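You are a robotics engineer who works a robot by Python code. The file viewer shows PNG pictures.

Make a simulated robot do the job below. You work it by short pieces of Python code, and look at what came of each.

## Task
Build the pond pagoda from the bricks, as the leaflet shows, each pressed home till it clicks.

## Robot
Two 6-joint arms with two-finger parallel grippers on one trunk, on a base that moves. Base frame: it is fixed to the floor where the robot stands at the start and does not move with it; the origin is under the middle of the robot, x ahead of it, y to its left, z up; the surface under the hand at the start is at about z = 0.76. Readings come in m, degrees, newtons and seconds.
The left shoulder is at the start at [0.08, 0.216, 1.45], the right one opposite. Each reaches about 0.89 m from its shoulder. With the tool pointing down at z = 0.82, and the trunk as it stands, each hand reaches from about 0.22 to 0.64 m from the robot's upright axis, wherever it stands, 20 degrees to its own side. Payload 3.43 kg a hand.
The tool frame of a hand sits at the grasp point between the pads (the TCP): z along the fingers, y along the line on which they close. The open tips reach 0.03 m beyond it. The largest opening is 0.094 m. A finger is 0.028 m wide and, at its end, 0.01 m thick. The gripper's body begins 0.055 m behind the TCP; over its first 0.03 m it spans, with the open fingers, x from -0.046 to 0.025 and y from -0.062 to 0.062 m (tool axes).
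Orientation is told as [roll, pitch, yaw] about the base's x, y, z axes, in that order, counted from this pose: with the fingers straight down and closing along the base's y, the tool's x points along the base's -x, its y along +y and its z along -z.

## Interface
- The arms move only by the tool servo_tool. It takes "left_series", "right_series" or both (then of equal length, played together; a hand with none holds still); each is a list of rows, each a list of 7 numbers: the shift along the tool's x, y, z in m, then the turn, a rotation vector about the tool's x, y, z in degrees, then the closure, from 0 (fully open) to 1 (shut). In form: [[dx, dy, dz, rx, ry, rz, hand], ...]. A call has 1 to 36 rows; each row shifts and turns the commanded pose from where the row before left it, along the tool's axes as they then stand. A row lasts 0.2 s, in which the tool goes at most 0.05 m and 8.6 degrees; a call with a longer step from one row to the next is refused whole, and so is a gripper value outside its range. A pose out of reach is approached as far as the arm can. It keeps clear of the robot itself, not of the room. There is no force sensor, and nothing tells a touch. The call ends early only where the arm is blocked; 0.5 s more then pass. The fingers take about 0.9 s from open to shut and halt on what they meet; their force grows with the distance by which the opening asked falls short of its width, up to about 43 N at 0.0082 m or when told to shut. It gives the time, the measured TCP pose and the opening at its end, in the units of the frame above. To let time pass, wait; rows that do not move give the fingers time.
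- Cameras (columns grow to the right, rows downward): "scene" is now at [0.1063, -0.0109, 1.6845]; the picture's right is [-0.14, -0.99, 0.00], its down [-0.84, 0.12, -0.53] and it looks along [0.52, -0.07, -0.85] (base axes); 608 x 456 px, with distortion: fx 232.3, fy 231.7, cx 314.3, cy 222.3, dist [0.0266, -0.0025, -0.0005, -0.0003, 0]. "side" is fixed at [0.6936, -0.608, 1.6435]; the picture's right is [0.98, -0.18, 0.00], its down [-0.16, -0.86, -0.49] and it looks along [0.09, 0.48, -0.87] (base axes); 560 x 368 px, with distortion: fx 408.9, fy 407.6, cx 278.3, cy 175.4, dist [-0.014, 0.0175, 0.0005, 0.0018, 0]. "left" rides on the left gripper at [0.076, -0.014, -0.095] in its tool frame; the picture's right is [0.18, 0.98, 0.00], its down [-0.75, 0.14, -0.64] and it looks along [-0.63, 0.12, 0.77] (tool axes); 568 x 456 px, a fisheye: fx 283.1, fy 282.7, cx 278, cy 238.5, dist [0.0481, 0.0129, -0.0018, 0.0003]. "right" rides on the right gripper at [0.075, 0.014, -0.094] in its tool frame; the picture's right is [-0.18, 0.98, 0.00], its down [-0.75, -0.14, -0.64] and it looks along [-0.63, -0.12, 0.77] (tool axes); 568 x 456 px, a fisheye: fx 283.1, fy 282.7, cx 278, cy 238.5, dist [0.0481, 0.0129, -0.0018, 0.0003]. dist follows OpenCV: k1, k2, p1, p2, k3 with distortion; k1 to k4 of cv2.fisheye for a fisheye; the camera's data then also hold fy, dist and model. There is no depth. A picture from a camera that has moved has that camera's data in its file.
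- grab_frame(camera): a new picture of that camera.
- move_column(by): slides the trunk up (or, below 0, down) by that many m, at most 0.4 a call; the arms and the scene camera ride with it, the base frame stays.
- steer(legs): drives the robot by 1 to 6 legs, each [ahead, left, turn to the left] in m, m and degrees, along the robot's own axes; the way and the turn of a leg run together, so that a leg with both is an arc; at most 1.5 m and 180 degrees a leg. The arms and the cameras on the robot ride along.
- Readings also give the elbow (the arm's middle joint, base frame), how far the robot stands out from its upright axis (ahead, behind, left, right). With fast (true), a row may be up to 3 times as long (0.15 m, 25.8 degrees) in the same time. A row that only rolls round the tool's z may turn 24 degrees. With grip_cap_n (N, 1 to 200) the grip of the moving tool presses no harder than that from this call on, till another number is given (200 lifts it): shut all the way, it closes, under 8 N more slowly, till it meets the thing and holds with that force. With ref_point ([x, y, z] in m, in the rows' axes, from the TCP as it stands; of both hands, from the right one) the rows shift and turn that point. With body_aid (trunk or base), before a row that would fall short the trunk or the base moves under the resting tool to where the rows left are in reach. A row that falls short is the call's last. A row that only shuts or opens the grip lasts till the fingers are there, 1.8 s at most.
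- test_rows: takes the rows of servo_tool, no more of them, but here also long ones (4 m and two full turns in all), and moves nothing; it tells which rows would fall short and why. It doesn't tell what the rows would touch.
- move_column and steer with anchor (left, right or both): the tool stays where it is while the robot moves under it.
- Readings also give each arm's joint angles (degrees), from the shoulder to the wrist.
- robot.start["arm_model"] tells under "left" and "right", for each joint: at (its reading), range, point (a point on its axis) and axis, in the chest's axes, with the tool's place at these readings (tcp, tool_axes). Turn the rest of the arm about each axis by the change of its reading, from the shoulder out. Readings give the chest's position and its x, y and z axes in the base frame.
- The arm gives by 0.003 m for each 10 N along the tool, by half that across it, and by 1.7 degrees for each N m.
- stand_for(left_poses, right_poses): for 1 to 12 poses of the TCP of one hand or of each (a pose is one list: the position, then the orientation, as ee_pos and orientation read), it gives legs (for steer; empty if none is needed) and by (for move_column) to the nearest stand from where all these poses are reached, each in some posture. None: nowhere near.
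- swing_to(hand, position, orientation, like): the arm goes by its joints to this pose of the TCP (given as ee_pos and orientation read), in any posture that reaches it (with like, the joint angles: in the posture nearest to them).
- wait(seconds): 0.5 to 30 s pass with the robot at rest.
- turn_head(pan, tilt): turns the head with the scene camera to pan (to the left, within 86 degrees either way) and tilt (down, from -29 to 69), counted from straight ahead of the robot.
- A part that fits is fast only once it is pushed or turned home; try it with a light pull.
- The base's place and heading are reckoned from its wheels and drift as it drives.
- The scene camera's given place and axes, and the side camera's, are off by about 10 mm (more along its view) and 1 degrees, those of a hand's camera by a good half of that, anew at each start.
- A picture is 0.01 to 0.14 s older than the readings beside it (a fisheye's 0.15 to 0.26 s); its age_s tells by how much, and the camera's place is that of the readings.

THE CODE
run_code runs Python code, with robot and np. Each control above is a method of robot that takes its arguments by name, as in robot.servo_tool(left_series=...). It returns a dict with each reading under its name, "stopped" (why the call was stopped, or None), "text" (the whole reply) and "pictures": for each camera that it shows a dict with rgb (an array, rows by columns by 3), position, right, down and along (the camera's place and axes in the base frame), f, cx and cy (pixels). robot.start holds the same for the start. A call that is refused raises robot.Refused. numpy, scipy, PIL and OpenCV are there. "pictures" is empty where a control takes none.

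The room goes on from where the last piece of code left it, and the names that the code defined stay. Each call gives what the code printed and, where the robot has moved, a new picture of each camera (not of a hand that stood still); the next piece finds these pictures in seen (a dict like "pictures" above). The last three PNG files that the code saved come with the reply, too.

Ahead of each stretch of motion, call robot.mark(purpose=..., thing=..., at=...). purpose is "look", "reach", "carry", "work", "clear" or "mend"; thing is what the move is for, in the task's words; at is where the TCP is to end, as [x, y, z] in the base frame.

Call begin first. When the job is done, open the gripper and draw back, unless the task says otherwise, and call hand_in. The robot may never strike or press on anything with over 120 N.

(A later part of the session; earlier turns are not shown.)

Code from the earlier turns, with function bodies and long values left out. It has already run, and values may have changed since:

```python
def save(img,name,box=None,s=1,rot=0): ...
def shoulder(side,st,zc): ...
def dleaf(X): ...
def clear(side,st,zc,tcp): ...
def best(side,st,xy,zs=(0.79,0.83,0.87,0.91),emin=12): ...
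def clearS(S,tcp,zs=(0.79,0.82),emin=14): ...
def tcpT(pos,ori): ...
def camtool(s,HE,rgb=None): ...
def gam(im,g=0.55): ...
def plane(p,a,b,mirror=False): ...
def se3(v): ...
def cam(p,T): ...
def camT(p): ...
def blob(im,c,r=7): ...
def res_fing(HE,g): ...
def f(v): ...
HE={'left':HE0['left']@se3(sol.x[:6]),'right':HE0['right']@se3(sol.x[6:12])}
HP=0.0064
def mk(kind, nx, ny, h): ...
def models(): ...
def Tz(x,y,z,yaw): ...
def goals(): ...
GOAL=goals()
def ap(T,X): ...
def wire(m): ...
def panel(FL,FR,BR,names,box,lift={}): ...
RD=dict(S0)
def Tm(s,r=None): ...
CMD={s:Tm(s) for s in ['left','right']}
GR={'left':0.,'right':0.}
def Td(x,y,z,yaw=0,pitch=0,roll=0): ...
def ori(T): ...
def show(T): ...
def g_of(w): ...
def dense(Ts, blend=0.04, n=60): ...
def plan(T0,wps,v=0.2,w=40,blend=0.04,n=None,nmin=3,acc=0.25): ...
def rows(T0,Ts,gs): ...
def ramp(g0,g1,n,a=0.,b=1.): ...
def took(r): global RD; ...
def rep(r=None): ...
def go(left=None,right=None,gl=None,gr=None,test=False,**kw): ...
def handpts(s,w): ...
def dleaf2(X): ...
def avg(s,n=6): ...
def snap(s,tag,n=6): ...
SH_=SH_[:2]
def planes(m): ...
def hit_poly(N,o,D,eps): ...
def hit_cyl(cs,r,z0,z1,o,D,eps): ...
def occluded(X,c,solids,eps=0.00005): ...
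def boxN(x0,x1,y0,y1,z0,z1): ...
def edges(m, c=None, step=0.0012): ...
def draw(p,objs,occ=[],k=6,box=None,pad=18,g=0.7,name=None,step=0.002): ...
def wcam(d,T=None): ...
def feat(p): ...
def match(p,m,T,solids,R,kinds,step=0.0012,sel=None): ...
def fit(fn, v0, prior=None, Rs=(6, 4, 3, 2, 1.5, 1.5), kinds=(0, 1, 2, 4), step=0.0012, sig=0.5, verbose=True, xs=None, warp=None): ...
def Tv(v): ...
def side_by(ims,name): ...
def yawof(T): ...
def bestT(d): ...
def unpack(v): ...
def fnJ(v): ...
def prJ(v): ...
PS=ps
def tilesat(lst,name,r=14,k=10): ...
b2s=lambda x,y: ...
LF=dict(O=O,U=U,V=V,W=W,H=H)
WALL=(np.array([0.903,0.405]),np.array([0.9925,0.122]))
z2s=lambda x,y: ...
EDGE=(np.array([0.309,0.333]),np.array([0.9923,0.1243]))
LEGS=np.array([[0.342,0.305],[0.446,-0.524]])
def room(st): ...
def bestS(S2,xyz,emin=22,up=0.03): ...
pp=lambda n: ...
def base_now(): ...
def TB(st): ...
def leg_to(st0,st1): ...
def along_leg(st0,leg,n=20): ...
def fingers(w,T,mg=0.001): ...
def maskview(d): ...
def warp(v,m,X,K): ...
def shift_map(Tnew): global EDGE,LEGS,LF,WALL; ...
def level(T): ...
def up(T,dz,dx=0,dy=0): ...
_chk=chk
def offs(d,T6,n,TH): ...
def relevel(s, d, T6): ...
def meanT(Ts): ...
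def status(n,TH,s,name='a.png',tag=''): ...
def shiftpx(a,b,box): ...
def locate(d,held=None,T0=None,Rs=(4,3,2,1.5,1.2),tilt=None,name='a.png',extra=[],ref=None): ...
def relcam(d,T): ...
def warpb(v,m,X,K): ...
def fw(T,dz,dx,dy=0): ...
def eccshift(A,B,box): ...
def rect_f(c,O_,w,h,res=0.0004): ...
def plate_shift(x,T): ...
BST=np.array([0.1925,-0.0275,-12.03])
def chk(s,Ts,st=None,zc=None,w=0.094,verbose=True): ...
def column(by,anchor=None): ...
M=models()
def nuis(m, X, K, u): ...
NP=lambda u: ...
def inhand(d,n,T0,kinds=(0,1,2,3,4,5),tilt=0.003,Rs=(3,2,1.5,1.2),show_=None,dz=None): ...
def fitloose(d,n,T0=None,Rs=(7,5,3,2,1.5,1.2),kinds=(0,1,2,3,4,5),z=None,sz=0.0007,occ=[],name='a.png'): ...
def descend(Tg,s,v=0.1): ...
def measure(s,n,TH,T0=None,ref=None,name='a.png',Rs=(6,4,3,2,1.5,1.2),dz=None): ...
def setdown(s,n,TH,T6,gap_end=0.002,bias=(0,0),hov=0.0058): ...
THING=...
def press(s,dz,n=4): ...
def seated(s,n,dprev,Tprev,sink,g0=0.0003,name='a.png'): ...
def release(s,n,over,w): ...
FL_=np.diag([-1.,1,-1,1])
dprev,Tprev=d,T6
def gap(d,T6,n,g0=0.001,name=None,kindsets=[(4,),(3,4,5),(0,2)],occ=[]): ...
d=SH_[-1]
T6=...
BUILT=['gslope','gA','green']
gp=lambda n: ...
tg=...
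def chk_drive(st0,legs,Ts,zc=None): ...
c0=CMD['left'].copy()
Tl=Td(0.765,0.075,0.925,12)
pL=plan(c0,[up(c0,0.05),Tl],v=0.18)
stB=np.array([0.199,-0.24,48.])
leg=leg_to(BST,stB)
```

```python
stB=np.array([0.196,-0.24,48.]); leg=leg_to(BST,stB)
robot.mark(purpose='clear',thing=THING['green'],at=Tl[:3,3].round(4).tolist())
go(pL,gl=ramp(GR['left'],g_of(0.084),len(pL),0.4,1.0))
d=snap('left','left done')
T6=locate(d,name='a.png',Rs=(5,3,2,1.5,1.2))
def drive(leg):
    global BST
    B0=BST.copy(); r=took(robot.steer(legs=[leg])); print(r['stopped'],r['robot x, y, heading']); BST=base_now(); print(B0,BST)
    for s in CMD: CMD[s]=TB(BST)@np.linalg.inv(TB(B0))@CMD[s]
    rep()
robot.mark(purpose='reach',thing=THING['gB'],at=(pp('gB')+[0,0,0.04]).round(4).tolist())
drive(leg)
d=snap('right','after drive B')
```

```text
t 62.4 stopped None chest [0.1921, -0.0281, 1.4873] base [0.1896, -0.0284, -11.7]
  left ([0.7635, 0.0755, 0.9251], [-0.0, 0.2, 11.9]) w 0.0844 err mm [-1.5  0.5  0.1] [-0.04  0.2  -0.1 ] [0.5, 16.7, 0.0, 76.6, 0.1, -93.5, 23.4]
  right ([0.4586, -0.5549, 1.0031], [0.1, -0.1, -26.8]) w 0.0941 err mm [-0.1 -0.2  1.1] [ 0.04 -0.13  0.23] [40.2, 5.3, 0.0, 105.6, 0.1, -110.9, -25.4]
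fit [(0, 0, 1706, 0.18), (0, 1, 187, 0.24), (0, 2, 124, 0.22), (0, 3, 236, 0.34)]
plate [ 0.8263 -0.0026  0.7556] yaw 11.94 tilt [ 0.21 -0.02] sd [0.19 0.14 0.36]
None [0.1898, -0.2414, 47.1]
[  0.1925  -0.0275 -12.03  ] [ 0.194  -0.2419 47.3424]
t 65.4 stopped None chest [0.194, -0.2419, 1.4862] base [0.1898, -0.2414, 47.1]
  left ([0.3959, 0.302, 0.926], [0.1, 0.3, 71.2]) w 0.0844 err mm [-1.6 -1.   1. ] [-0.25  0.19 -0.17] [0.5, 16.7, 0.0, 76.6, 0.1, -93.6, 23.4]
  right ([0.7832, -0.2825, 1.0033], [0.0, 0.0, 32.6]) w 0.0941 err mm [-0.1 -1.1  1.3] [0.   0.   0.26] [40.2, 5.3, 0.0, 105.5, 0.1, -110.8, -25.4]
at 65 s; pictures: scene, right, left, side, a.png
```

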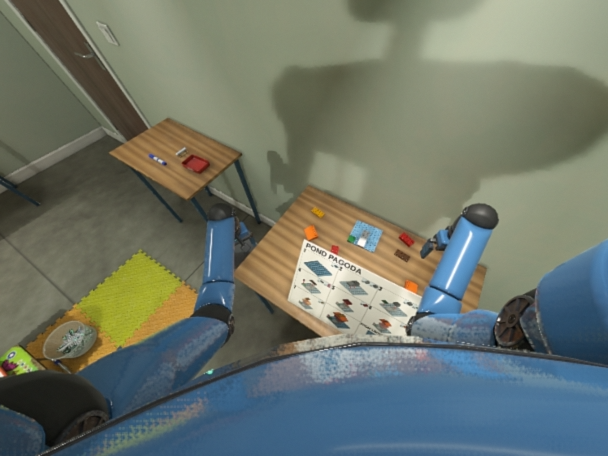

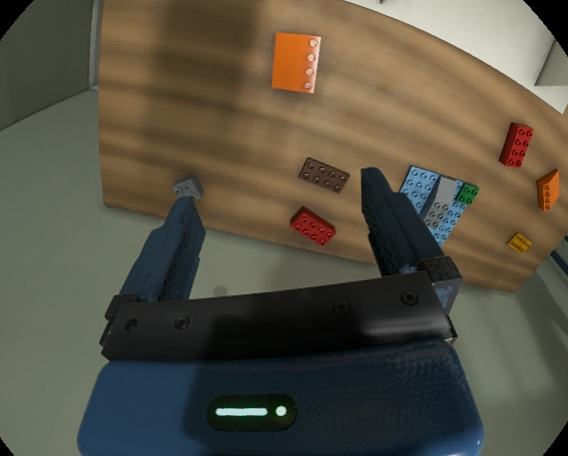

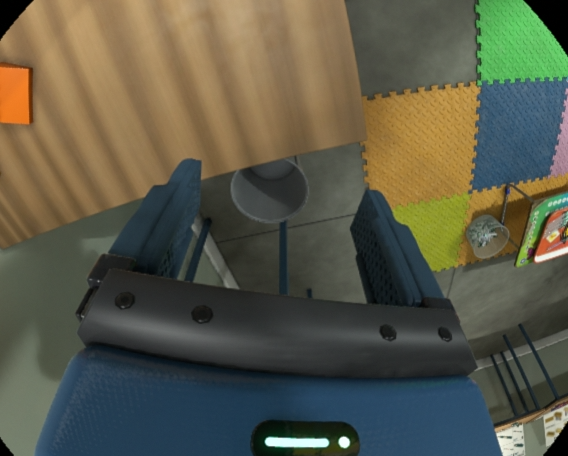

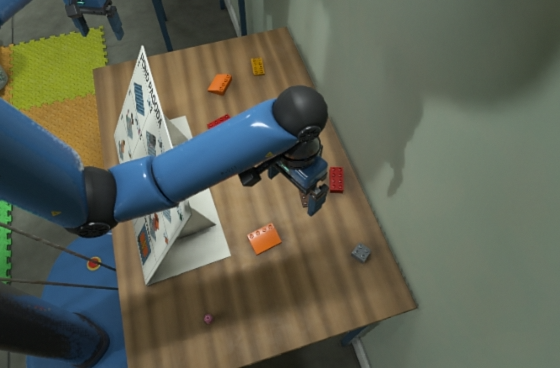

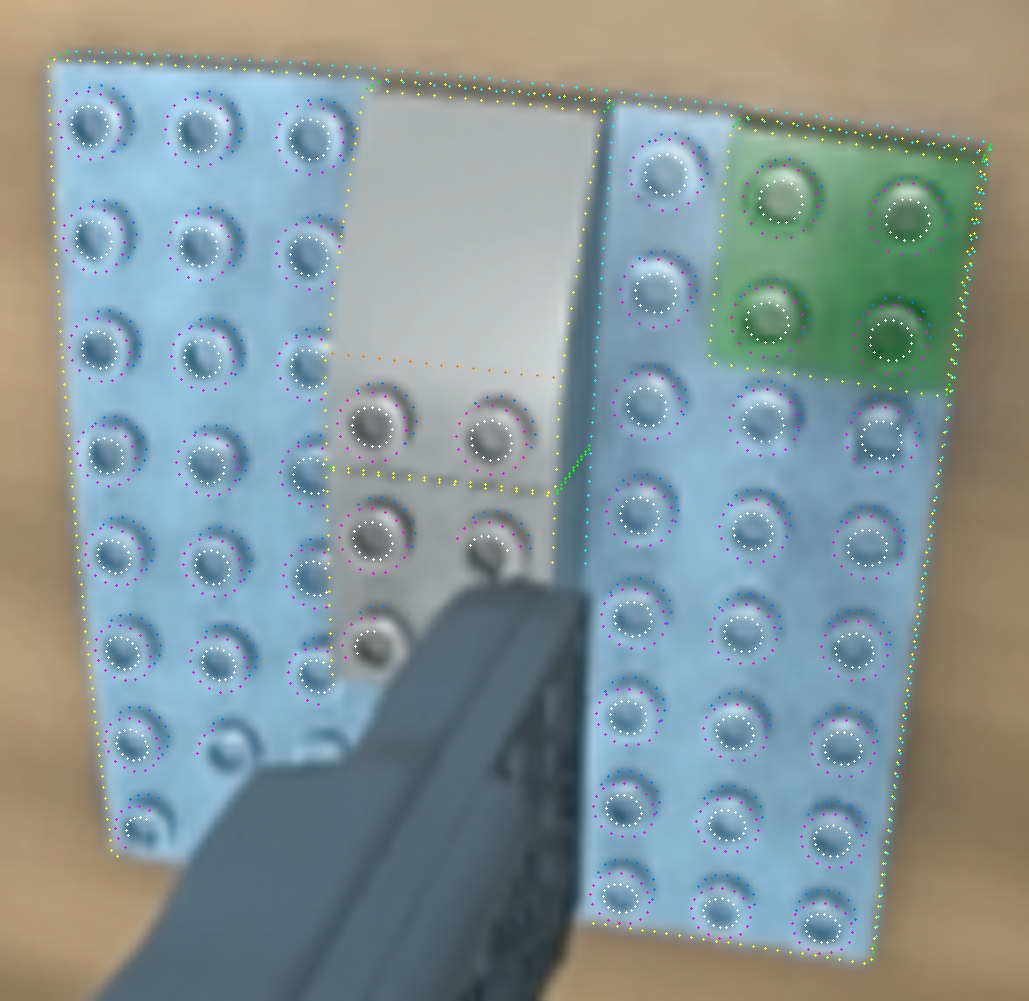

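```python
PS['plate']=Tz(0.8255,-0.0024,0.7562,11.94)
for n in ['redA','brown','redB','orA','orB','yel','gB','pink']: PS[n][2,3]=0.7562
loose=['redA','brown','redB','orA','orB','yel','gB']
def mapfit(d,loose,Rs=(12,8,5,3,2,1.5),name='a.png'):
    pc=wcam(d); oc=fingers(d['w'],d['cmd']); C=Tz(0.8,-0.1,0.756,0); Ci=np.linalg.inv(C)
    def fn(v):
        D=C@se3(v[:6])@Ci; return [(pc,[(M[n],D@PS['plate']@GOAL[n]) for n in ['plate']+BUILT]+[(M[n],D@PS[n]) for n in loose],oc)]
    v,s_=fit(fn,np.zeros(6),prior=lambda v:np.r_[v[2]/0.003,v[3:5]/0.01],Rs=Rs,kinds=(0,1,2),step=0.002); print(v,s_)
    def fn2(v):
        D=C@se3(v[:6])@Ci; return [(pc,[(M[n],D@PS['plate']@GOAL[n]) for n in ['plate']+BUILT]+[(M[n],D@PS[n]@Tz(v[6+3*i],v[7+3*i],0,np.degrees(v[8+3*i]))) for i,n in enumerate(loose)],oc)]
    k=len(loose); sg=np.tile([0.0015,0.0015,0.02],k)
    v,s_=fit(fn2,np.r_[v,np.zeros(3*k)],prior=lambda v:np.r_[v[2]/0.003,v[3:5]/0.01,v[6:]/sg],Rs=(2.5,1.5,1.2),kinds=(0,1,2,4),step=0.002); print(v[:6],s_[:6]); print((v[6:].reshape(-1,3)*[1000,1000,57.3]).round(1).tolist())
    if name: draw(pc,fn2(v)[0][1],oc,k=None,name=name,step=0.004)
    return C@se3(v[:6])@Ci,v
D,v=mapfit(d,loose)
```

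```text
fit [(0, 0, 175, 0.51), (0, 1, 128, 0.54), (0, 2, 47, 0.41), (0, 3, 92, 0.61), (0, 4, 153, 0.36), (0, 5, 147, 0.24), (0, 6, 164, 0.71), (0, 7, 179, 0.35), (0, 8, 115, 0.4), (0, 9, 131, 0.45), (0, 10, 100, 0.24)]
[-0.0012 -0.0074  0.0014  0.0029 -0.0073 -0.0185] [0.0002 0.0002 0.0003 0.0018 0.003  0.0007]
fit [(0, 0, 459, 0.38), (0, 1, 153, 0.33), (0, 2, 89, 0.45), (0, 3, 156, 0.51), (0, 4, 280, 0.31), (0, 5, 268, 0.26), (0, 6, 275, 0.54), (0, 7, 242, 0.26), (0, 8, 165, 0.38), (0, 9, 246, 0.4), (0, 10, 137, 0.21)]
[-0.0001 -0.0069  0.0005  0.0047 -0.0062 -0.0177] [0.0003 0.0006 0.0008 0.0027 0.0048 0.0023]
[[-1.4, 1.1, 0.4], [-0.8, 0.1, -0.1], [0.4, 0.0, -0.3], [-1.3, -0.8, -0.1], [0.3, 1.5, 0.8], [0.2, 0.2, 0.0], [-0.7, -0.5, 0.0]]
at 65 s; pictures: a.png
```

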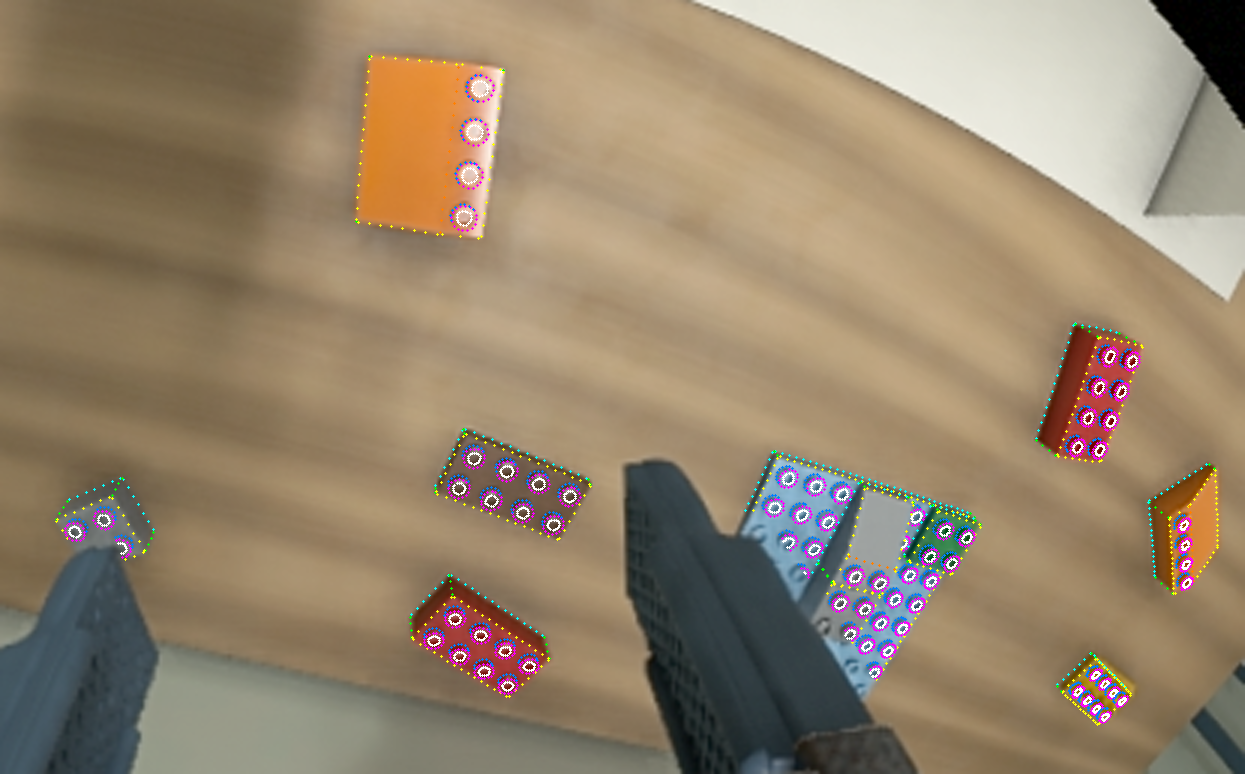

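```python
def apply_map(D):
    global LF,WALL,EDGE,LEGS
    c=np.array([0.8,-0.1,0.756]); t=ap(D,c)[0]; Dp=Tz(t[0],t[1],0,yawof(D))@Tz(-c[0],-c[1],0,0)
    for n in PS: PS[n]=Dp@PS[n]
    LF=dict(LF,O=ap(Dp,LF['O'])[0],U=Dp[:3,:3]@LF['U'],V=Dp[:3,:3]@LF['V'])
    WALL=(ap(Dp,np.r_[WALL[0],0])[0,:2],Dp[:2,:2]@WALL[1]); EDGE=(ap(Dp,np.r_[EDGE[0],0])[0,:2],Dp[:2,:2]@EDGE[1]); LEGS=ap(Dp,np.c_[LEGS,[0,0]])[:,:2]
relevel('right',d,D@PS['plate'])
D,v=mapfit(d,loose,name=None)
for i,n in enumerate(loose): PS[n]=PS[n]@Tz(v[6+3*i],v[7+3*i],0,np.degrees(v[8+3*i]))
apply_map(D); print(room(BST))
for n in ['plate','pink']+loose: print(n,PS[n][:3,3].round(4),round(yawof(PS[n]),1))
def grasp(n,h,dx=0,dy=0,rot=0): return level(PS[n]@Tz(dx,dy,h,rot)@FL_)
Tg=grasp('gB',0.040); Tt=level(PS['plate']@GOAL['gB']@Tz(0,0,0.04,0)@FL_)
for zc in [1.43,1.42,1.41]:
    print(zc)
    o=chk('right',[up(Tg,z) for z in (0,0.02,0.04,0.06)],zc=zc,w=0.05); print((o[:,0]*1000).round(),o[:,3].round())
    o=chk('right',[up(Tt,z) for z in (-0.013,0,0.02,0.04)],zc=zc,w=0.032); print((o[:,0]*1000).round(),o[:,3].round())
    o=chk('right',plan(up(Tg,0.045),[Td(0.905,-0.17,0.845,25),up(Tt,0.025)]),zc=zc,w=0.032); print((o[:,0]*1000).round(),o[:,3].round())
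```

```text
relevel [0.035 0.446 0.   ]
fit [(0, 0, 172, 0.52), (0, 1, 128, 0.54), (0, 2, 45, 0.4), (0, 3, 93, 0.57), (0, 4, 152, 0.36), (0, 5, 147, 0.24), (0, 6, 164, 0.72), (0, 7, 179, 0.36), (0, 8, 115, 0.39), (0, 9, 131, 0.4), (0, 10, 100, 0.22)]
[-0.0026 -0.0084  0.0005 -0.0014 -0.0022 -0.0187] [0.0002 0.0002 0.0003 0.0018 0.003  0.0007]
fit [(0, 0, 448, 0.39), (0, 1, 154, 0.35), (0, 2, 87, 0.52), (0, 3, 156, 0.52), (0, 4, 280, 0.31), (0, 5, 267, 0.27), (0, 6, 273, 0.53), (0, 7, 242, 0.28), (0, 8, 165, 0.41), (0, 9, 248, 0.4), (0, 10, 136, 0.2)]
[-0.0015 -0.008  -0.0004  0.0005 -0.0022 -0.018 ] [0.0003 0.0006 0.0008 0.0027 0.0048 0.0023]
[[-1.3, 1.2, 0.3], [-0.8, 0.1, -0.1], [0.4, 0.1, -0.4], [-1.4, -0.8, -0.2], [0.3, 1.3, 0.7], [0.0, 0.3, 0.0], [-0.6, -0.4, 0.0]]
(np.float64(0.016474672661822492), 0.09488710362969541)
plate [ 0.8258 -0.0108  0.7562] 10.9
pink [ 0.582  -0.4363  0.7562] -0.7
redA [0.6635 0.0489 0.7562] 23.3
brown [ 0.8426 -0.1916  0.7562] 0.6
redB [ 0.922  -0.1701  0.7562] 75.8
orA [0.6787 0.1937 0.7562] -29.7
orB [ 0.723  -0.2872  0.7562] 107.3
yel [0.7979 0.2412 0.7562] 84.0
gB [ 0.929  -0.3604  0.7562] 42.9
1.43
right clear mm arm 38 hand 252 wall 10 | elbow 29.4..53.8 wristpitch max 84 yaw -51..-51
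[71. 54. 44. 38.] [29. 40. 48. 54.]
right clear mm arm 34 hand 174 wall 82 | elbow 34.8..54.1 wristpitch max 84 yaw -10..-10
[52. 44. 38. 34.] [35. 41. 48. 54.]
right clear mm arm 29 hand 179 wall 11 | elbow 49.8..53.5 wristpitch max 82 yaw -50..-10
[41. 36. 31. 29. 30. 33. 34. 31. 30. 31. 33. 35. 36.] [50. 51. 53. 54. 53. 52. 52. 53. 53. 53. 51. 50. 50.]
1.42
right clear mm arm 27 hand 252 wall 10 | elbow 35.5..56.4 wristpitch max 86 yaw -51..-51
[52. 39. 31. 27.] [36. 44. 51. 56.]
right clear mm arm 23 hand 174 wall 82 | elbow 39.6..56.7 wristpitch max 86 yaw -10..-10
[36. 31. 25. 23.] [40. 45. 51. 57.]
right clear mm arm 17 hand 179 wall 11 | elbow 52.7..56.3 wristpitch max 84 yaw -50..-10
[28. 24. 19. 17. 18. 21. 22. 19. 18. 19. 22. 24. 25.] [53. 54. 55. 56. 56. 55. 55. 56. 56. 55. 54. 53. 53.]
1.41
right clear mm arm 16 hand 252 wall 10 | elbow 40.3..58.9 wristpitch max 88 yaw -51..-51
[35. 25. 20. 16.] [40. 48. 54. 59.]
right clear mm arm 12 hand 174 wall 82 | elbow 43.7..59.1 wristpitch max 88 yaw -10..-10
[22. 18. 14. 12.] [44. 48. 54. 59.]
right clear mm arm 6 hand 179 wall 11 | elbow 55.4..58.8 wristpitch max 86 yaw -50..-10
[17. 12.  7.  6.  6.  9. 10.  8.  7.  8. 11. 13. 13.] [56. 57. 58. 59. 59. 58. 57. 58. 59. 58. 57. 56. 55.]
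at 65 s; pictures: none, as the robot has not moved
```

```python
pR=plan(up(CMD['right'],-0.056),[Td(0.905,-0.35,0.875,41),up(Tg,0.042)],v=0.18); o=chk('right',pR,zc=1.43,w=0.07); print((o[:,0]*1000).round())
o=np.vstack([chk('right',[up(CMD['right'],-z)],zc=1.486-z,verbose=False) for z in (0,0.03,0.056)]); print((o[:,:3]*1000).round())
```

```text
right clear mm arm 2 hand 83 wall 10 | elbow 48.4..104.6 wristpitch max 110 yaw -51..-41
[14. 10.  5.  2.  5. 15. 28. 39. 43.]
[[ 68. 102. 150.]
 [ 40.  87. 150.]
 [ 16.  80. 150.]]
at 65 s; pictures: none, as the robot has not moved
```

```python
pR=plan(CMD['right'],[up(Tg,0.042+0.056)],v=0.18); o=chk('right',pR,w=0.07); print((o[:,0]*1000).round())
assert o[:,0].min()>0.03
go(right=pR,gr=ramp(0,g_of(0.050),len(pR),0,0.8))
column(-0.056)
took(robot.wait(seconds=0.5))
d=snap('right','hover gB')
fitloose(d,'gB',sz=0.004,name=None); T=fitloose(d,'gB',z=0.7562)
for n in ['brown','redB','orB']:
    try: fitloose(d,n,sz=0.004,name=None)
    except Exception as e: print(n,'hidden')
```

```text
right clear mm arm 55 hand 104 wall 10 | elbow 48.4..104.5 wristpitch max 110 yaw -51..-40
[67. 63. 58. 55. 57. 65. 79. 92. 97.]
t 68.0 stopped None chest [0.1938, -0.2415, 1.4862] base [0.1898, -0.2413, 47.1]
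  left ([0.3961, 0.3022, 0.9259], [0.2, 0.3, 71.2]) w 0.0844 err mm [-1.4 -0.8  0.9] [-0.22  0.29 -0.17] [0.5, 16.7, 0.0, 76.6, 0.1, -93.6, 23.4]
  right ([0.9286, -0.3612, 0.8939], [0.1, -0.2, 43.1]) w 0.0499 err mm [-0.4 -0.8 -0.3] [ 0.21 -0.08  0.25] [50.8, 31.0, 0.0, 48.3, 0.2, -79.2, -46.7]
t 69.2 stopped None chest [0.1931, -0.2422, 1.431] base [0.1898, -0.2413, 47.1]
  left ([0.3961, 0.3018, 0.8711], [0.2, 0.3, 71.2]) w 0.0844 err mm [-1.4 -1.2  2.1] [-0.22  0.29 -0.17] [0.5, 16.7, 0.0, 76.5, 0.1, -93.5, 23.4]
  right ([0.9279, -0.3613, 0.8381], [0.1, -0.3, 43.1]) w 0.0499 err mm [-1.1 -0.9 -0.1] [ 0.28 -0.15  0.25] [50.8, 31.1, 0.0, 48.1, 0.2, -79.1, -46.7]
[[0.6781, 0.735, 0.0], [-0.735, 0.6781, 0.0], [0.0, 0.0, 1.0]]
gB [ 0.9271 -0.3595  0.7565] yaw 41.33 sd [0.73 0.48 1.77] nuis [ 0.01  0.05 -0.05  0.54] n 311 med 0.21
gB [ 0.9272 -0.3594  0.7562] yaw 41.33 sd [0.3  0.21 0.66] nuis [ 0.04  0.05 -0.05  0.53] n 311 med 0.22
brown [ 0.8412 -0.1904  0.7558] yaw 0.19 sd [0.17 1.8  1.55] nuis [-0.01 -0.06 -0.11  0.64] n 559 med 0.19
redB [ 0.9212 -0.1678  0.7547] yaw 76.20 sd [0.58 2.1  1.54] nuis [-0.11 -0.05 -0.19  0.54] n 524 med 0.25
orB [ 0.7203 -0.2853  0.755 ] yaw 107.32 sd [1.51 1.58 2.44] nuis [-0.04  0.   -0.01  0.31] n 139 med 0.09
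at 70 s; pictures: scene, right, left, side, a.png
```

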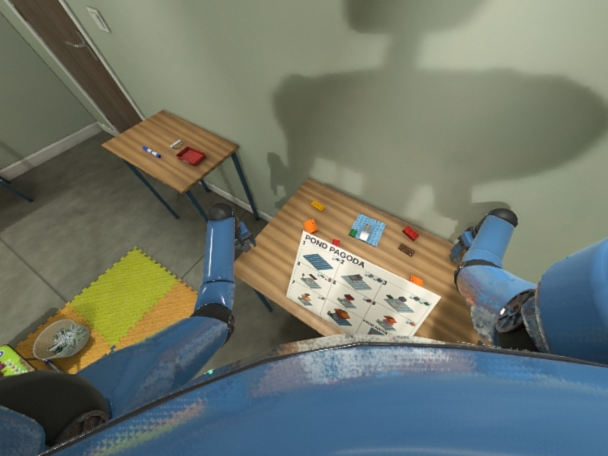

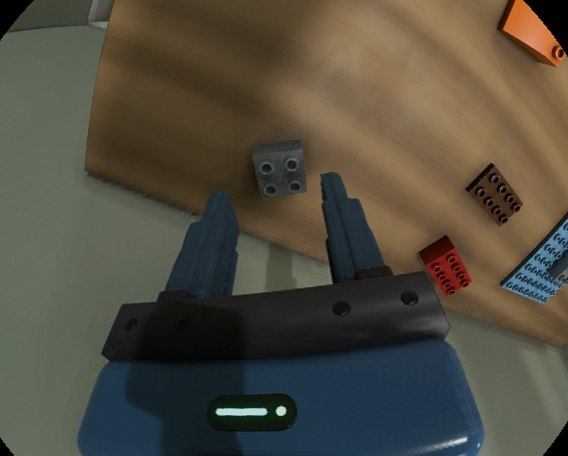

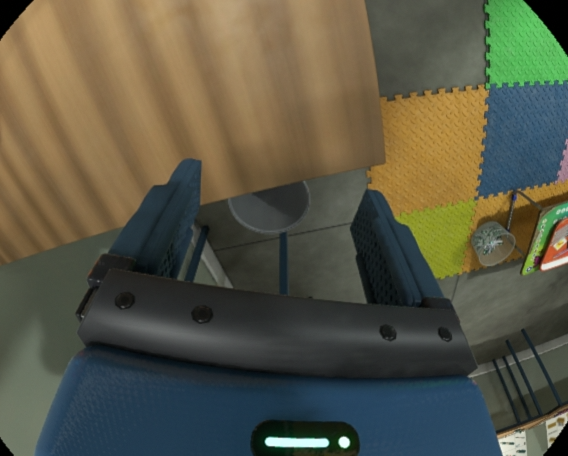

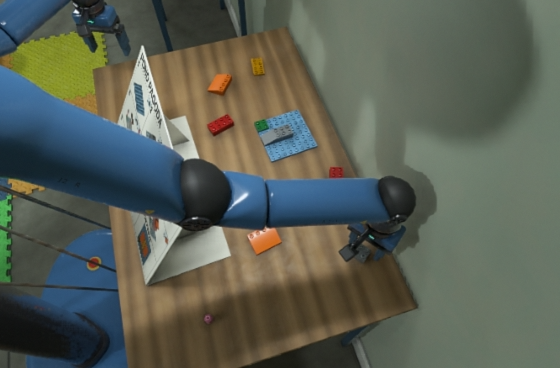

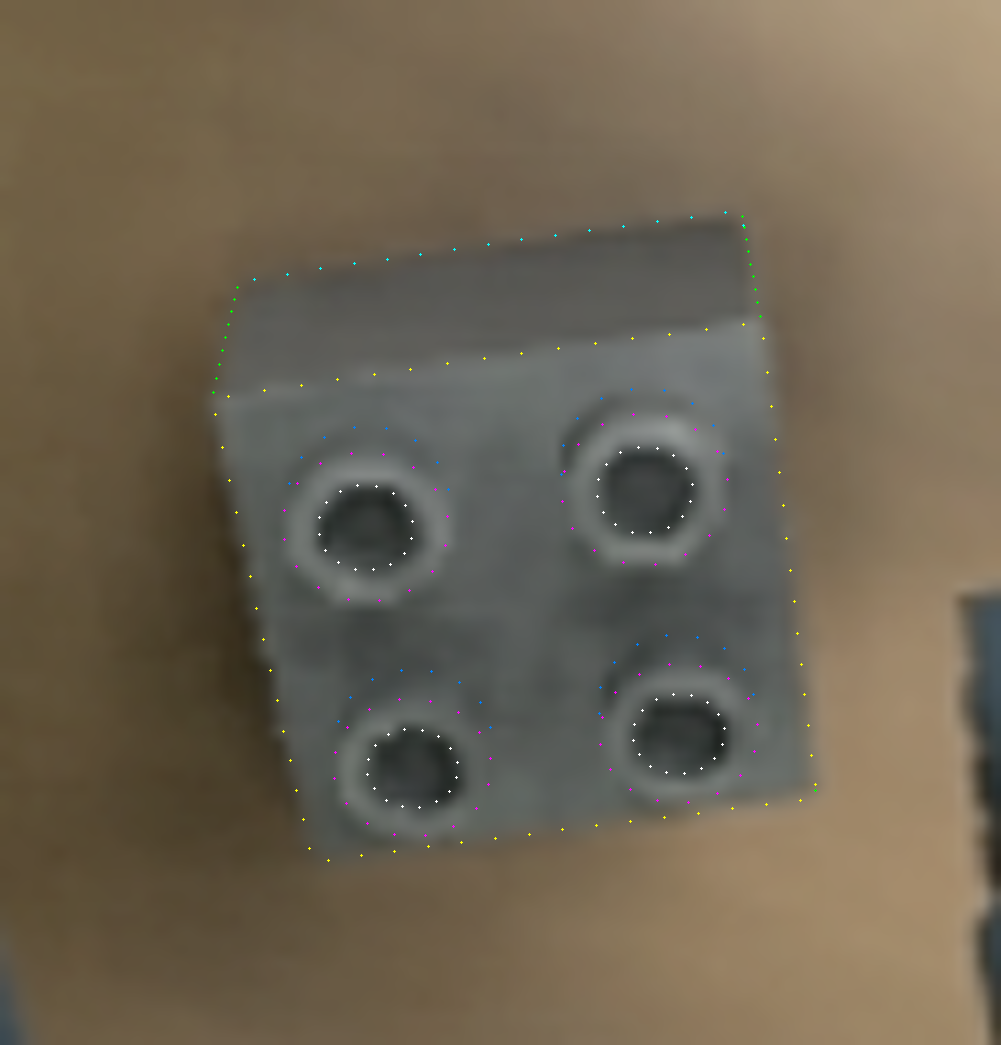

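```python
PS['gB']=T
def pick(s,n,Tg,w,v=0.1,hold=2):
    pl_=descend(Tg,s,v); chk(s,pl_,w=0.05)
    go(**{s:pl_+[Tg]*hold+[Tg],'gl' if s=='left' else 'gr':[GR[s]]*(len(pl_)+hold)+[g_of(w-0.014)]})
    d=snap(s,'gripped '+n); return d,inhand(d,n,np.linalg.inv(Tg)@PS[n],show_='b.png')
Tg=grasp('gB',0.039)
d,THg=pick('right','gB',Tg,0.032)
def square(T,rot=0):
    A=FL_@Tz(0,0,0,rot); A[:3,3]=T[:3,3]; return A
TH=square(THg); Tt=level(PS['plate']@GOAL['gB']@np.linalg.inv(TH)); print(show(Tt))
pR=plan(Tg,[up(Tg,0.045),Td(0.905,-0.17,0.845,25),up(Tt,0.028),up(Tt,0.008)],v=0.22,blend=[0.025,0.08,0.015]); o=chk('right',pR,w=0.032); print((o[:,0]*1000).round())
print((np.array([np.linalg.inv(PS['plate']@GOAL['gB'])@T@TH for T in pR[-6:]])[:,:3,3]*1000).round(1).tolist())
assert o[:,0].min()>0.02
robot.mark(purpose='carry',thing=THING['gB'],at=Tt[:3,3].round(4).tolist())
go(right=pR+[pR[-1]]*4)
d,TH2,T6,E=measure('right','gB',THg); offs(d,T6,'gB',THg);
```

```text
right clear mm arm 46 hand 257 wall 11 | elbow 29.6..46.6 wristpitch max 78 yaw -51..-51
t 71.6 stopped None chest [0.1933, -0.242, 1.431] base [0.1898, -0.2413, 47.1]
  left ([0.3964, 0.3019, 0.8708], [0.2, 0.3, 71.2]) w 0.0844 err mm [-1.1 -1.1  1.8] [-0.22  0.29 -0.17] [0.5, 16.7, 0.0, 76.4, 0.1, -93.5, 23.4]
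  right ([0.9269, -0.3601, 0.7952], [0.2, -0.2, 41.3]) w 0.031 err mm [-0.3 -0.6 -0. ] [ 0.28 -0.02 -0.03] [50.8, 36.9, 0.0, 29.0, 0.2, -65.9, -44.8]
in hand gB [-0.02 -0.13 37.09] rot [0.   0.03 0.43] sd [0.88 0.24 1.31] nuis [ 0.02  0.02 -0.    0.35] n 258 med 0.22
([0.8257, -0.0107, 0.8189], [0.0, 0.0, 10.91])
right clear mm arm 30 hand 181 wall 13 | elbow 33.8..53.4 wristpitch max 82 yaw -51..-10
[64. 49. 36. 30. 30. 31. 32. 31. 31. 32. 36. 41. 44.]
[[33.7, -125.0, 26.6], [23.2, -83.4, 27.1], [11.8, -42.4, 27.5], [2.9, -10.6, 27.7], [0.0, 0.0, 14.6], [0.0, 0.0, 8.0]]
t 75.1 stopped None chest [0.1935, -0.2419, 1.431] base [0.1898, -0.2413, 47.1]
  left ([0.3965, 0.302, 0.8707], [0.2, 0.3, 71.2]) w 0.0844 err mm [-1.  -1.   1.7] [-0.22  0.29 -0.17] [0.5, 16.7, 0.0, 76.4, 0.1, -93.5, 23.4]
  right ([0.8239, -0.0114, 0.8276], [0.2, 0.0, 11.2]) w 0.0309 err mm [-1.8 -0.7  0.7] [0.2  0.04 0.29] [10.1, 32.5, 0.0, 43.6, 0.1, -75.9, 25.9]
in hand gB [ 0.16 -0.16 36.88] rot [ 0.    0.06 -0.14] sd [0.9  0.25 1.36] nuis [ 0.03  0.04 -0.    0.43] n 256 med 0.33
fit [(0, 0, 1374, 0.22), (0, 1, 192, 0.35), (0, 2, 35, 0.46), (0, 3, 249, 0.39)]
plate [ 0.8262 -0.0111  0.7565] yaw 11.00 tilt [-0.4  -0.05] sd [0.09 0.06 0.16]
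brick rel. to its seat mm [-0.51  0.02  7.86] deg [ 0.41  0.11 -0.23]
brick rel. to its seat mm [-0.33  0.05  7.65] deg [0.41 0.07 0.34]
at 75 s; pictures: scene, right, side, b.png, a.png
```

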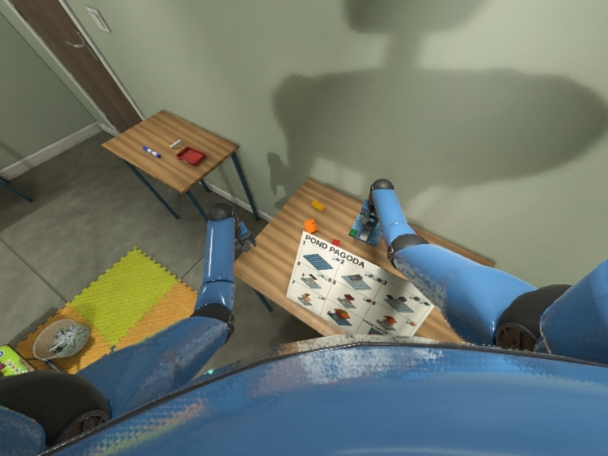

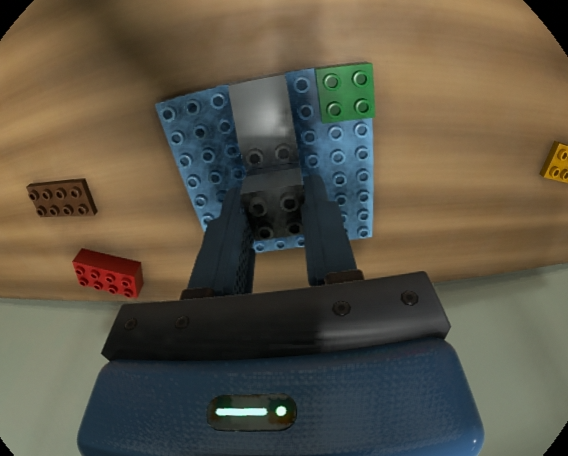

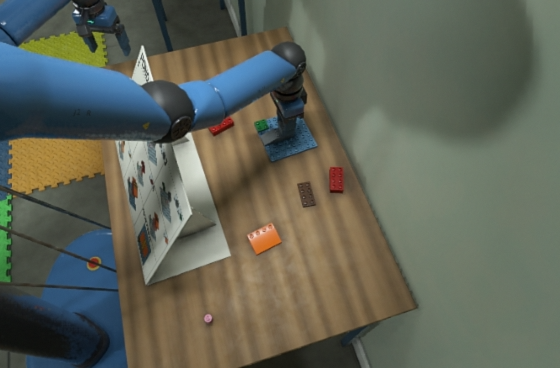

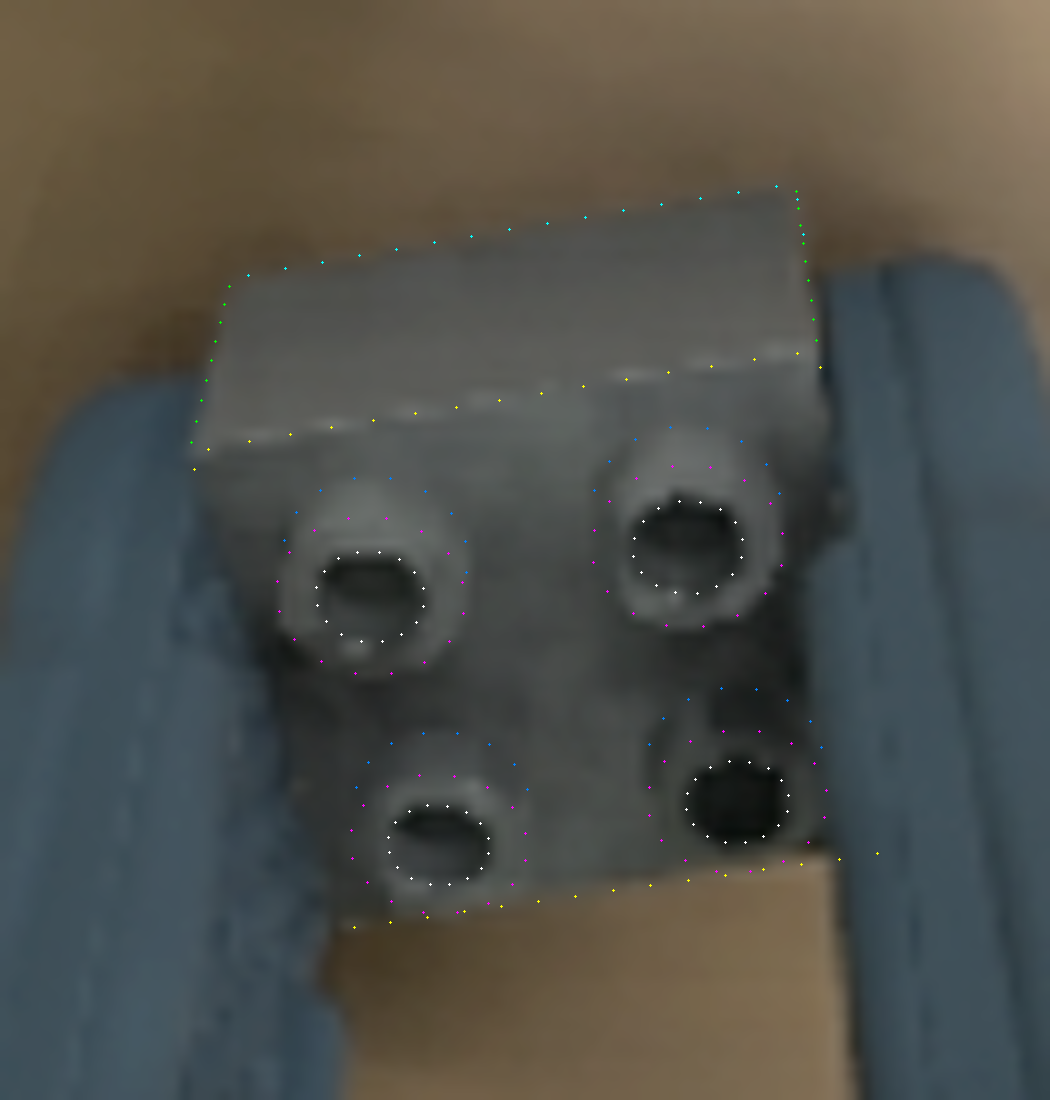

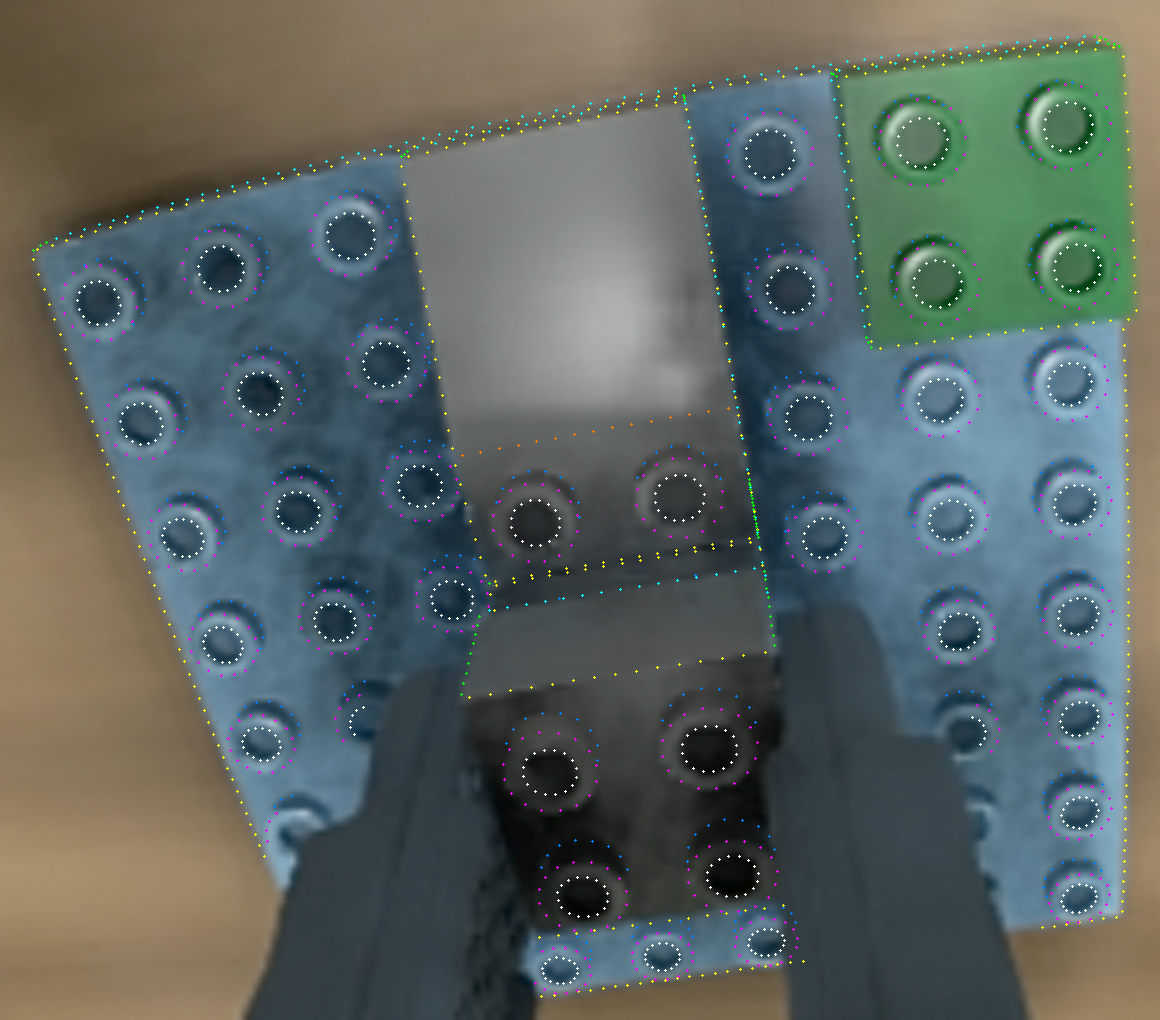

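```python
def along_sight(TH,s,depth):
    # slide the in-hand estimate along the line of sight to the given depth
    c=HE[s][:3,3]; p=ap(TH,[0,0,0.012])[0]; T=TH.copy(); T[:3,3]+=(p-c)/(p-c)[2]*(depth-TH[2,3]); return T
TH=along_sight(square(meanT([THg,TH2])),'right',0.0374); offs(d,T6,'gB',TH)
PS['plate']=Tz(*T6[:3,3],yawof(T6))
def setdown(s,n,TH,T6,gap_end=0.0012,bias=(0,0),hov=0.0060):
    Tt=level(T6@GOAL[n]@np.linalg.inv(TH))
    Tt[:3,3]=ap(T6@GOAL[n],[bias[0],bias[1],0])[0]-Tt[:3,:3]@TH[:3,3]
    g=(np.linalg.inv(T6@GOAL[n])@CMD[s]@TH)[2,3]; hov=min(hov,g)
    seq=[up(Tt,(g+hov)/2+0.0004),up(Tt,hov),up(Tt,hov-0.0006),up(Tt,hov-0.0016),up(Tt,(hov+gap_end)/2-0.0008),up(Tt,gap_end),up(Tt,gap_end),up(Tt,gap_end)]
    robot.mark(purpose='work',thing=THING[n],at=Tt[:3,3].round(4).tolist())
    go(**{s:seq}); return Tt
Tt=setdown('right','gB',TH,T6)
d,TH2,T6,E=measure('right','gB',TH,T0=up(T6,-0.002),name=None); offs(d,T6,'gB',TH); print(RD['chest axes'][2])
```

```text
brick rel. to its seat mm [-0.15 -0.01  7.33] deg [ 0.4   0.05 -0.09]
t 76.8 stopped None chest [0.1926, -0.2423, 1.431] base [0.1897, -0.2413, 47.1]
  left ([0.3958, 0.3017, 0.871], [0.1, 0.3, 71.2]) w 0.0844 err mm [-1.7 -1.3  2. ] [-0.25  0.19 -0.17] [0.5, 16.7, 0.0, 76.5, 0.1, -93.5, 23.4]
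  right ([0.8252, -0.0108, 0.8239], [0.2, -0.0, 11.3]) w 0.0309 err mm [-0.7 -0.1  3.1] [0.2  0.04 0.3 ] [10.1, 33.4, 0.0, 41.1, 0.1, -74.4, 25.9]
in hand gB [ 0.   -0.12 37.14] rot [0.01 0.03 0.03] sd [0.94 0.26 1.41] nuis [ 0.03  0.03 -0.01  0.47] n 256 med 0.36
fit [(0, 0, 1384, 0.24), (0, 1, 187, 0.38), (0, 2, 29, 0.43), (0, 3, 244, 0.37)]
plate [ 0.8262 -0.0111  0.7543] yaw 11.33 tilt [-0.41 -0.01] sd [0.09 0.06 0.15]
brick rel. to its seat mm [-0.25  0.07  3.7 ] deg [ 0.42  0.04 -0.29]
brick rel. to its seat mm [-0.06 -0.01  3.44] deg [ 0.41  0.01 -0.32]
[-0.0003, -0.0001, 1.0]
at 77 s; pictures: scene, right, side
```

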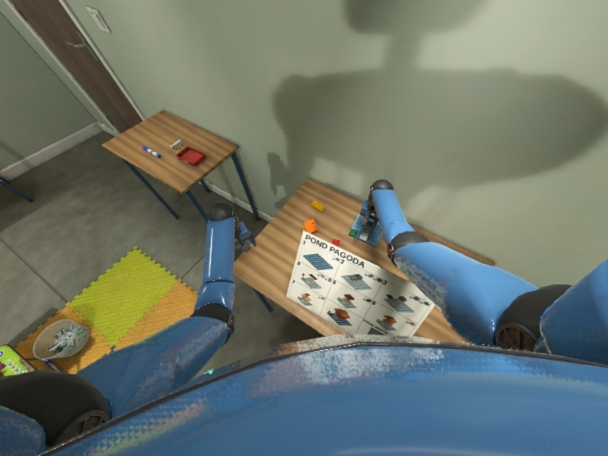

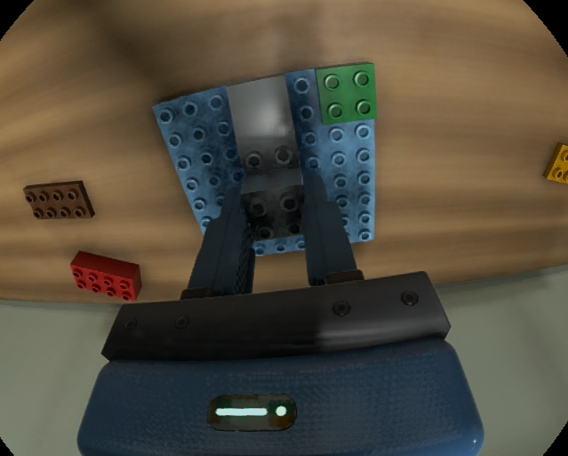

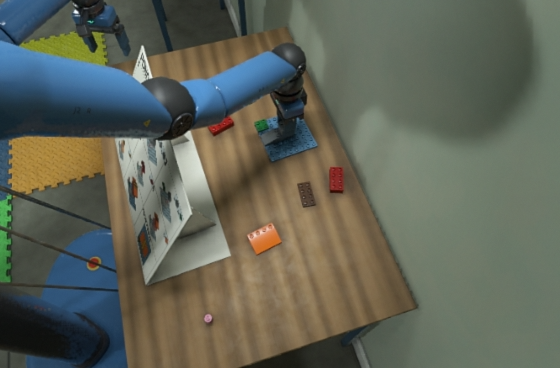

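```python
dprev,Tprev=d,T6; print((np.linalg.inv(T6@GOAL['gB'])@d['cmd'])[:3,3]*1000)
press('right',0.0125)
d,T6=seated('right','gB',dprev,Tprev,0.0032); print((np.linalg.inv(T6@GOAL['gB'])@d['cmd'])[:3,3]*1000)
```

```text
[-0.2453 -0.0836 40.8382]
t 78.1 stopped None chest [0.1893, -0.2431, 1.4305] base [0.1897, -0.2413, 47.1]
  left ([0.3931, 0.3017, 0.8704], [0.0, 0.2, 71.2]) w 0.0844 err mm [-4.4 -1.3  1.4] [-0.19  0.06 -0.17] [0.5, 16.7, 0.0, 76.4, 0.1, -93.4, 23.4]
  right ([0.8241, -0.011, 0.8194], [0.3, -0.1, 11.3]) w 0.0309 err mm [-1.8 -0.3 11.1] [ 0.31 -0.04  0.3 ] [10.2, 34.8, 0.0, 37.5, 0.2, -72.3, 25.7]
fit [(0, 0, 1383, 0.25), (0, 1, 191, 0.36), (0, 2, 32, 0.67), (0, 3, 248, 0.34)]
plate [ 0.8262 -0.0111  0.745 ] yaw 11.29 tilt [-0.5   0.01] sd [0.09 0.06 0.15]
gB gap mm ['(4,) 0.50 (0.25, n 61)', '(3, 4, 5) 0.45 (0.33, n 150)', '(0, 2) -0.22 (0.46, n 81)']
tool above plate top mm 56.83 chest pitch [-0.003, -0.0012, 1.0]
[-0.2253 -0.1248 37.6272]
at 78 s; pictures: scene, right, side, a.png
```

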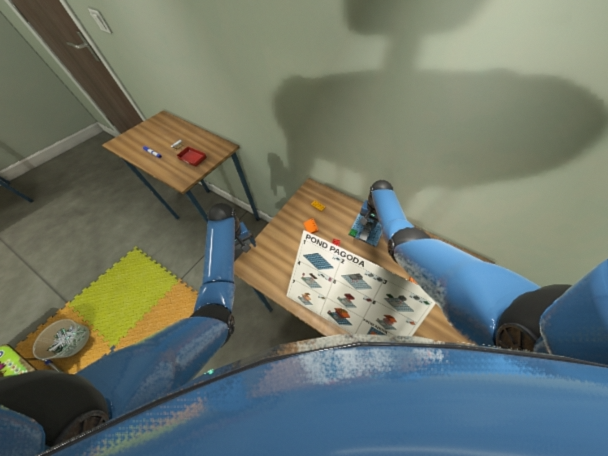

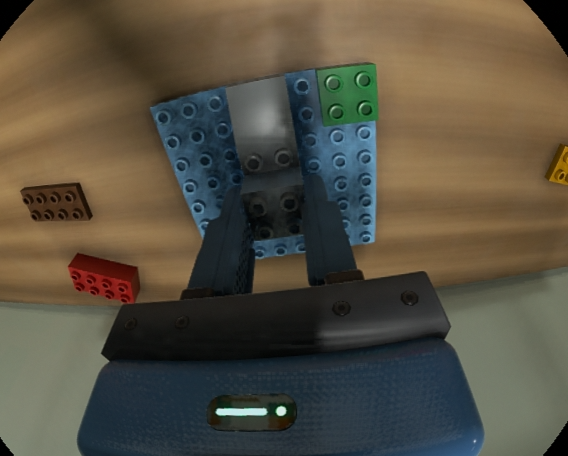

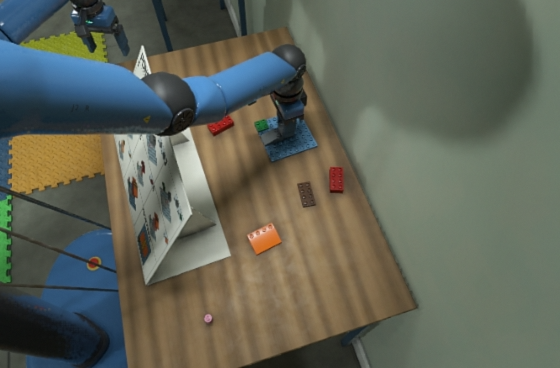

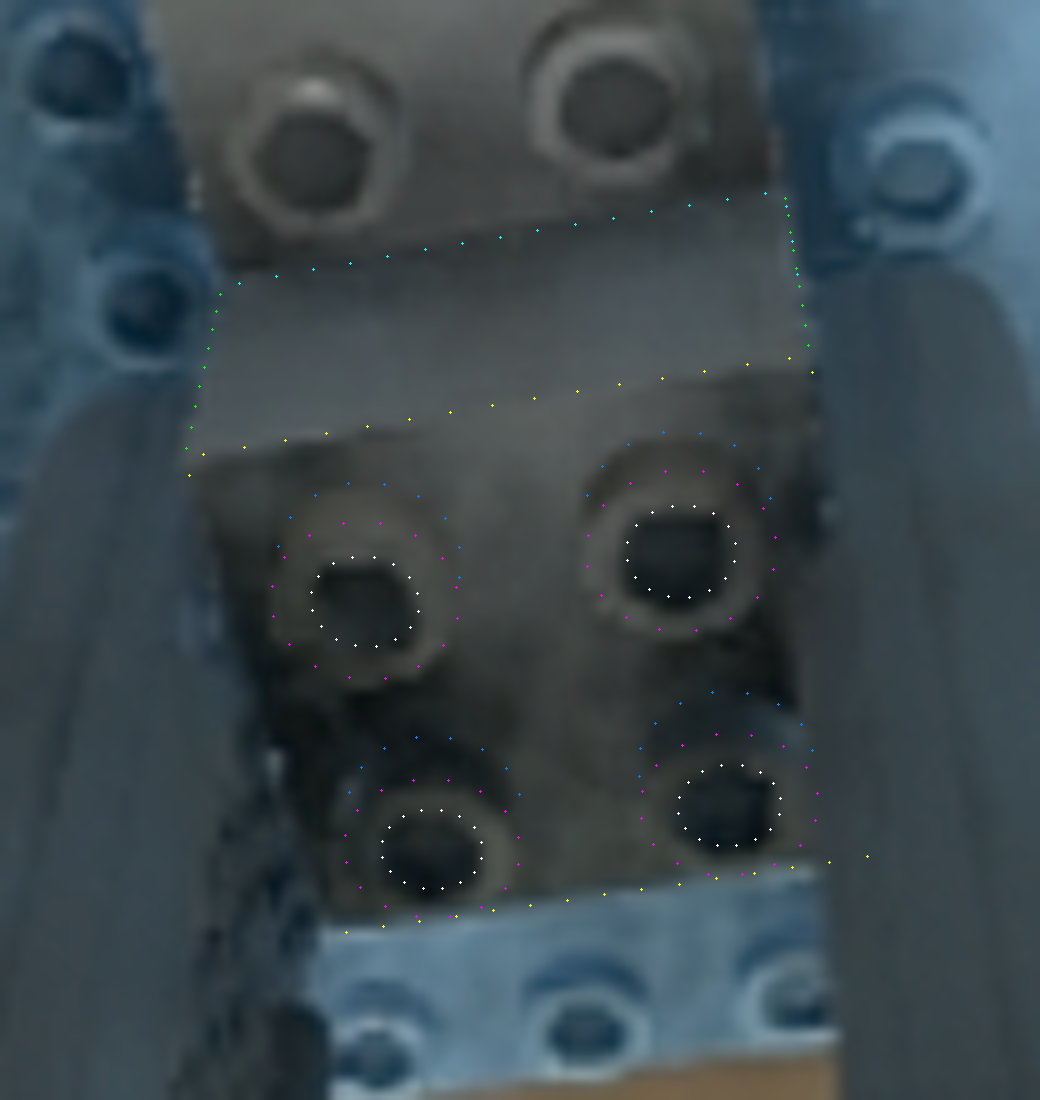

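```python
BUILT=['gslope','gA','green','gB']; PS['plate']=Tz(0.8262,-0.0111,0.7565,11.3)
PS['brown']=Tz(0.8418,-0.1908,0.7565,0.4)
Tg=grasp('brown',0.0348); Tt=level(PS['plate']@GOAL['brown']@Tz(0,0,0.0348,0)@FL_)
Tgp=Td(0.582,-0.436,0.7565+0.040,11); Ttp=level(PS['plate']@GOAL['pink']@Tz(0,0,0.04,0)@FL_)
for zc in [1.445,1.455,1.465]:
    print(zc)
    for nm,T,zs in [('brown',Tg,(0,0.02,0.04,0.07)),('p_brown',Tt,(-0.012,0,0.02,0.04)),('pink',Tgp,(0,0.02,0.04,0.07)),('p_pink',Ttp,(-0.007,0,0.02,0.04))]:
        o=chk('right',[up(T,z) for z in zs],zc=zc,w=0.07,verbose=False); print('  ',nm,(o[:,0]*1000).round(),(o[:,1]*1000).round(),o[:,3].round(),o[:,5].round()[0])
```

```text
1.445
   brown [4. 3. 4. 8.] [155. 160. 165. 164.] [54. 60. 65. 72.] -30.0
   p_brown [66. 59. 53. 49.] [181. 184. 176. 170.] [35. 41. 48. 54.] -10.0
   pink [62. 68. 74. 83.] [46. 44. 43. 42.] [102. 106. 110. 116.] -79.0
   p_pink [38. 35. 31. 30.] [112. 114. 119. 124.] [36. 40. 48. 54.] -2.0
1.455
   brown [15. 13. 13. 16.] [155. 160. 165. 164.] [50. 57. 63. 70.] -30.0
   p_brown [85. 74. 65. 60.] [181. 184. 176. 170.] [29. 36. 44. 51.] -10.0
   pink [63. 68. 74. 84.] [46. 44. 43. 42.] [ 99. 104. 108. 114.] -79.0
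   p_pink [53. 48. 42. 40.] [112. 114. 119. 124.] [30. 35. 44. 51.] -2.0
1.465
   brown [27. 23. 23. 25.] [155. 160. 165. 164.] [46. 54. 60. 68.] -30.0
   p_brown [115.  92.  78.  72.] [181. 184. 176. 170.] [16. 30. 41. 48.] -10.0
   pink [63. 69. 75. 84.] [46. 44. 43. 42.] [ 97. 102. 106. 112.] -79.0
   p_pink [74. 64. 54. 50.] [112. 114. 119. 124.] [20. 28. 40. 48.] -2.0
at 78 s; pictures: none, as the robot has not moved
```

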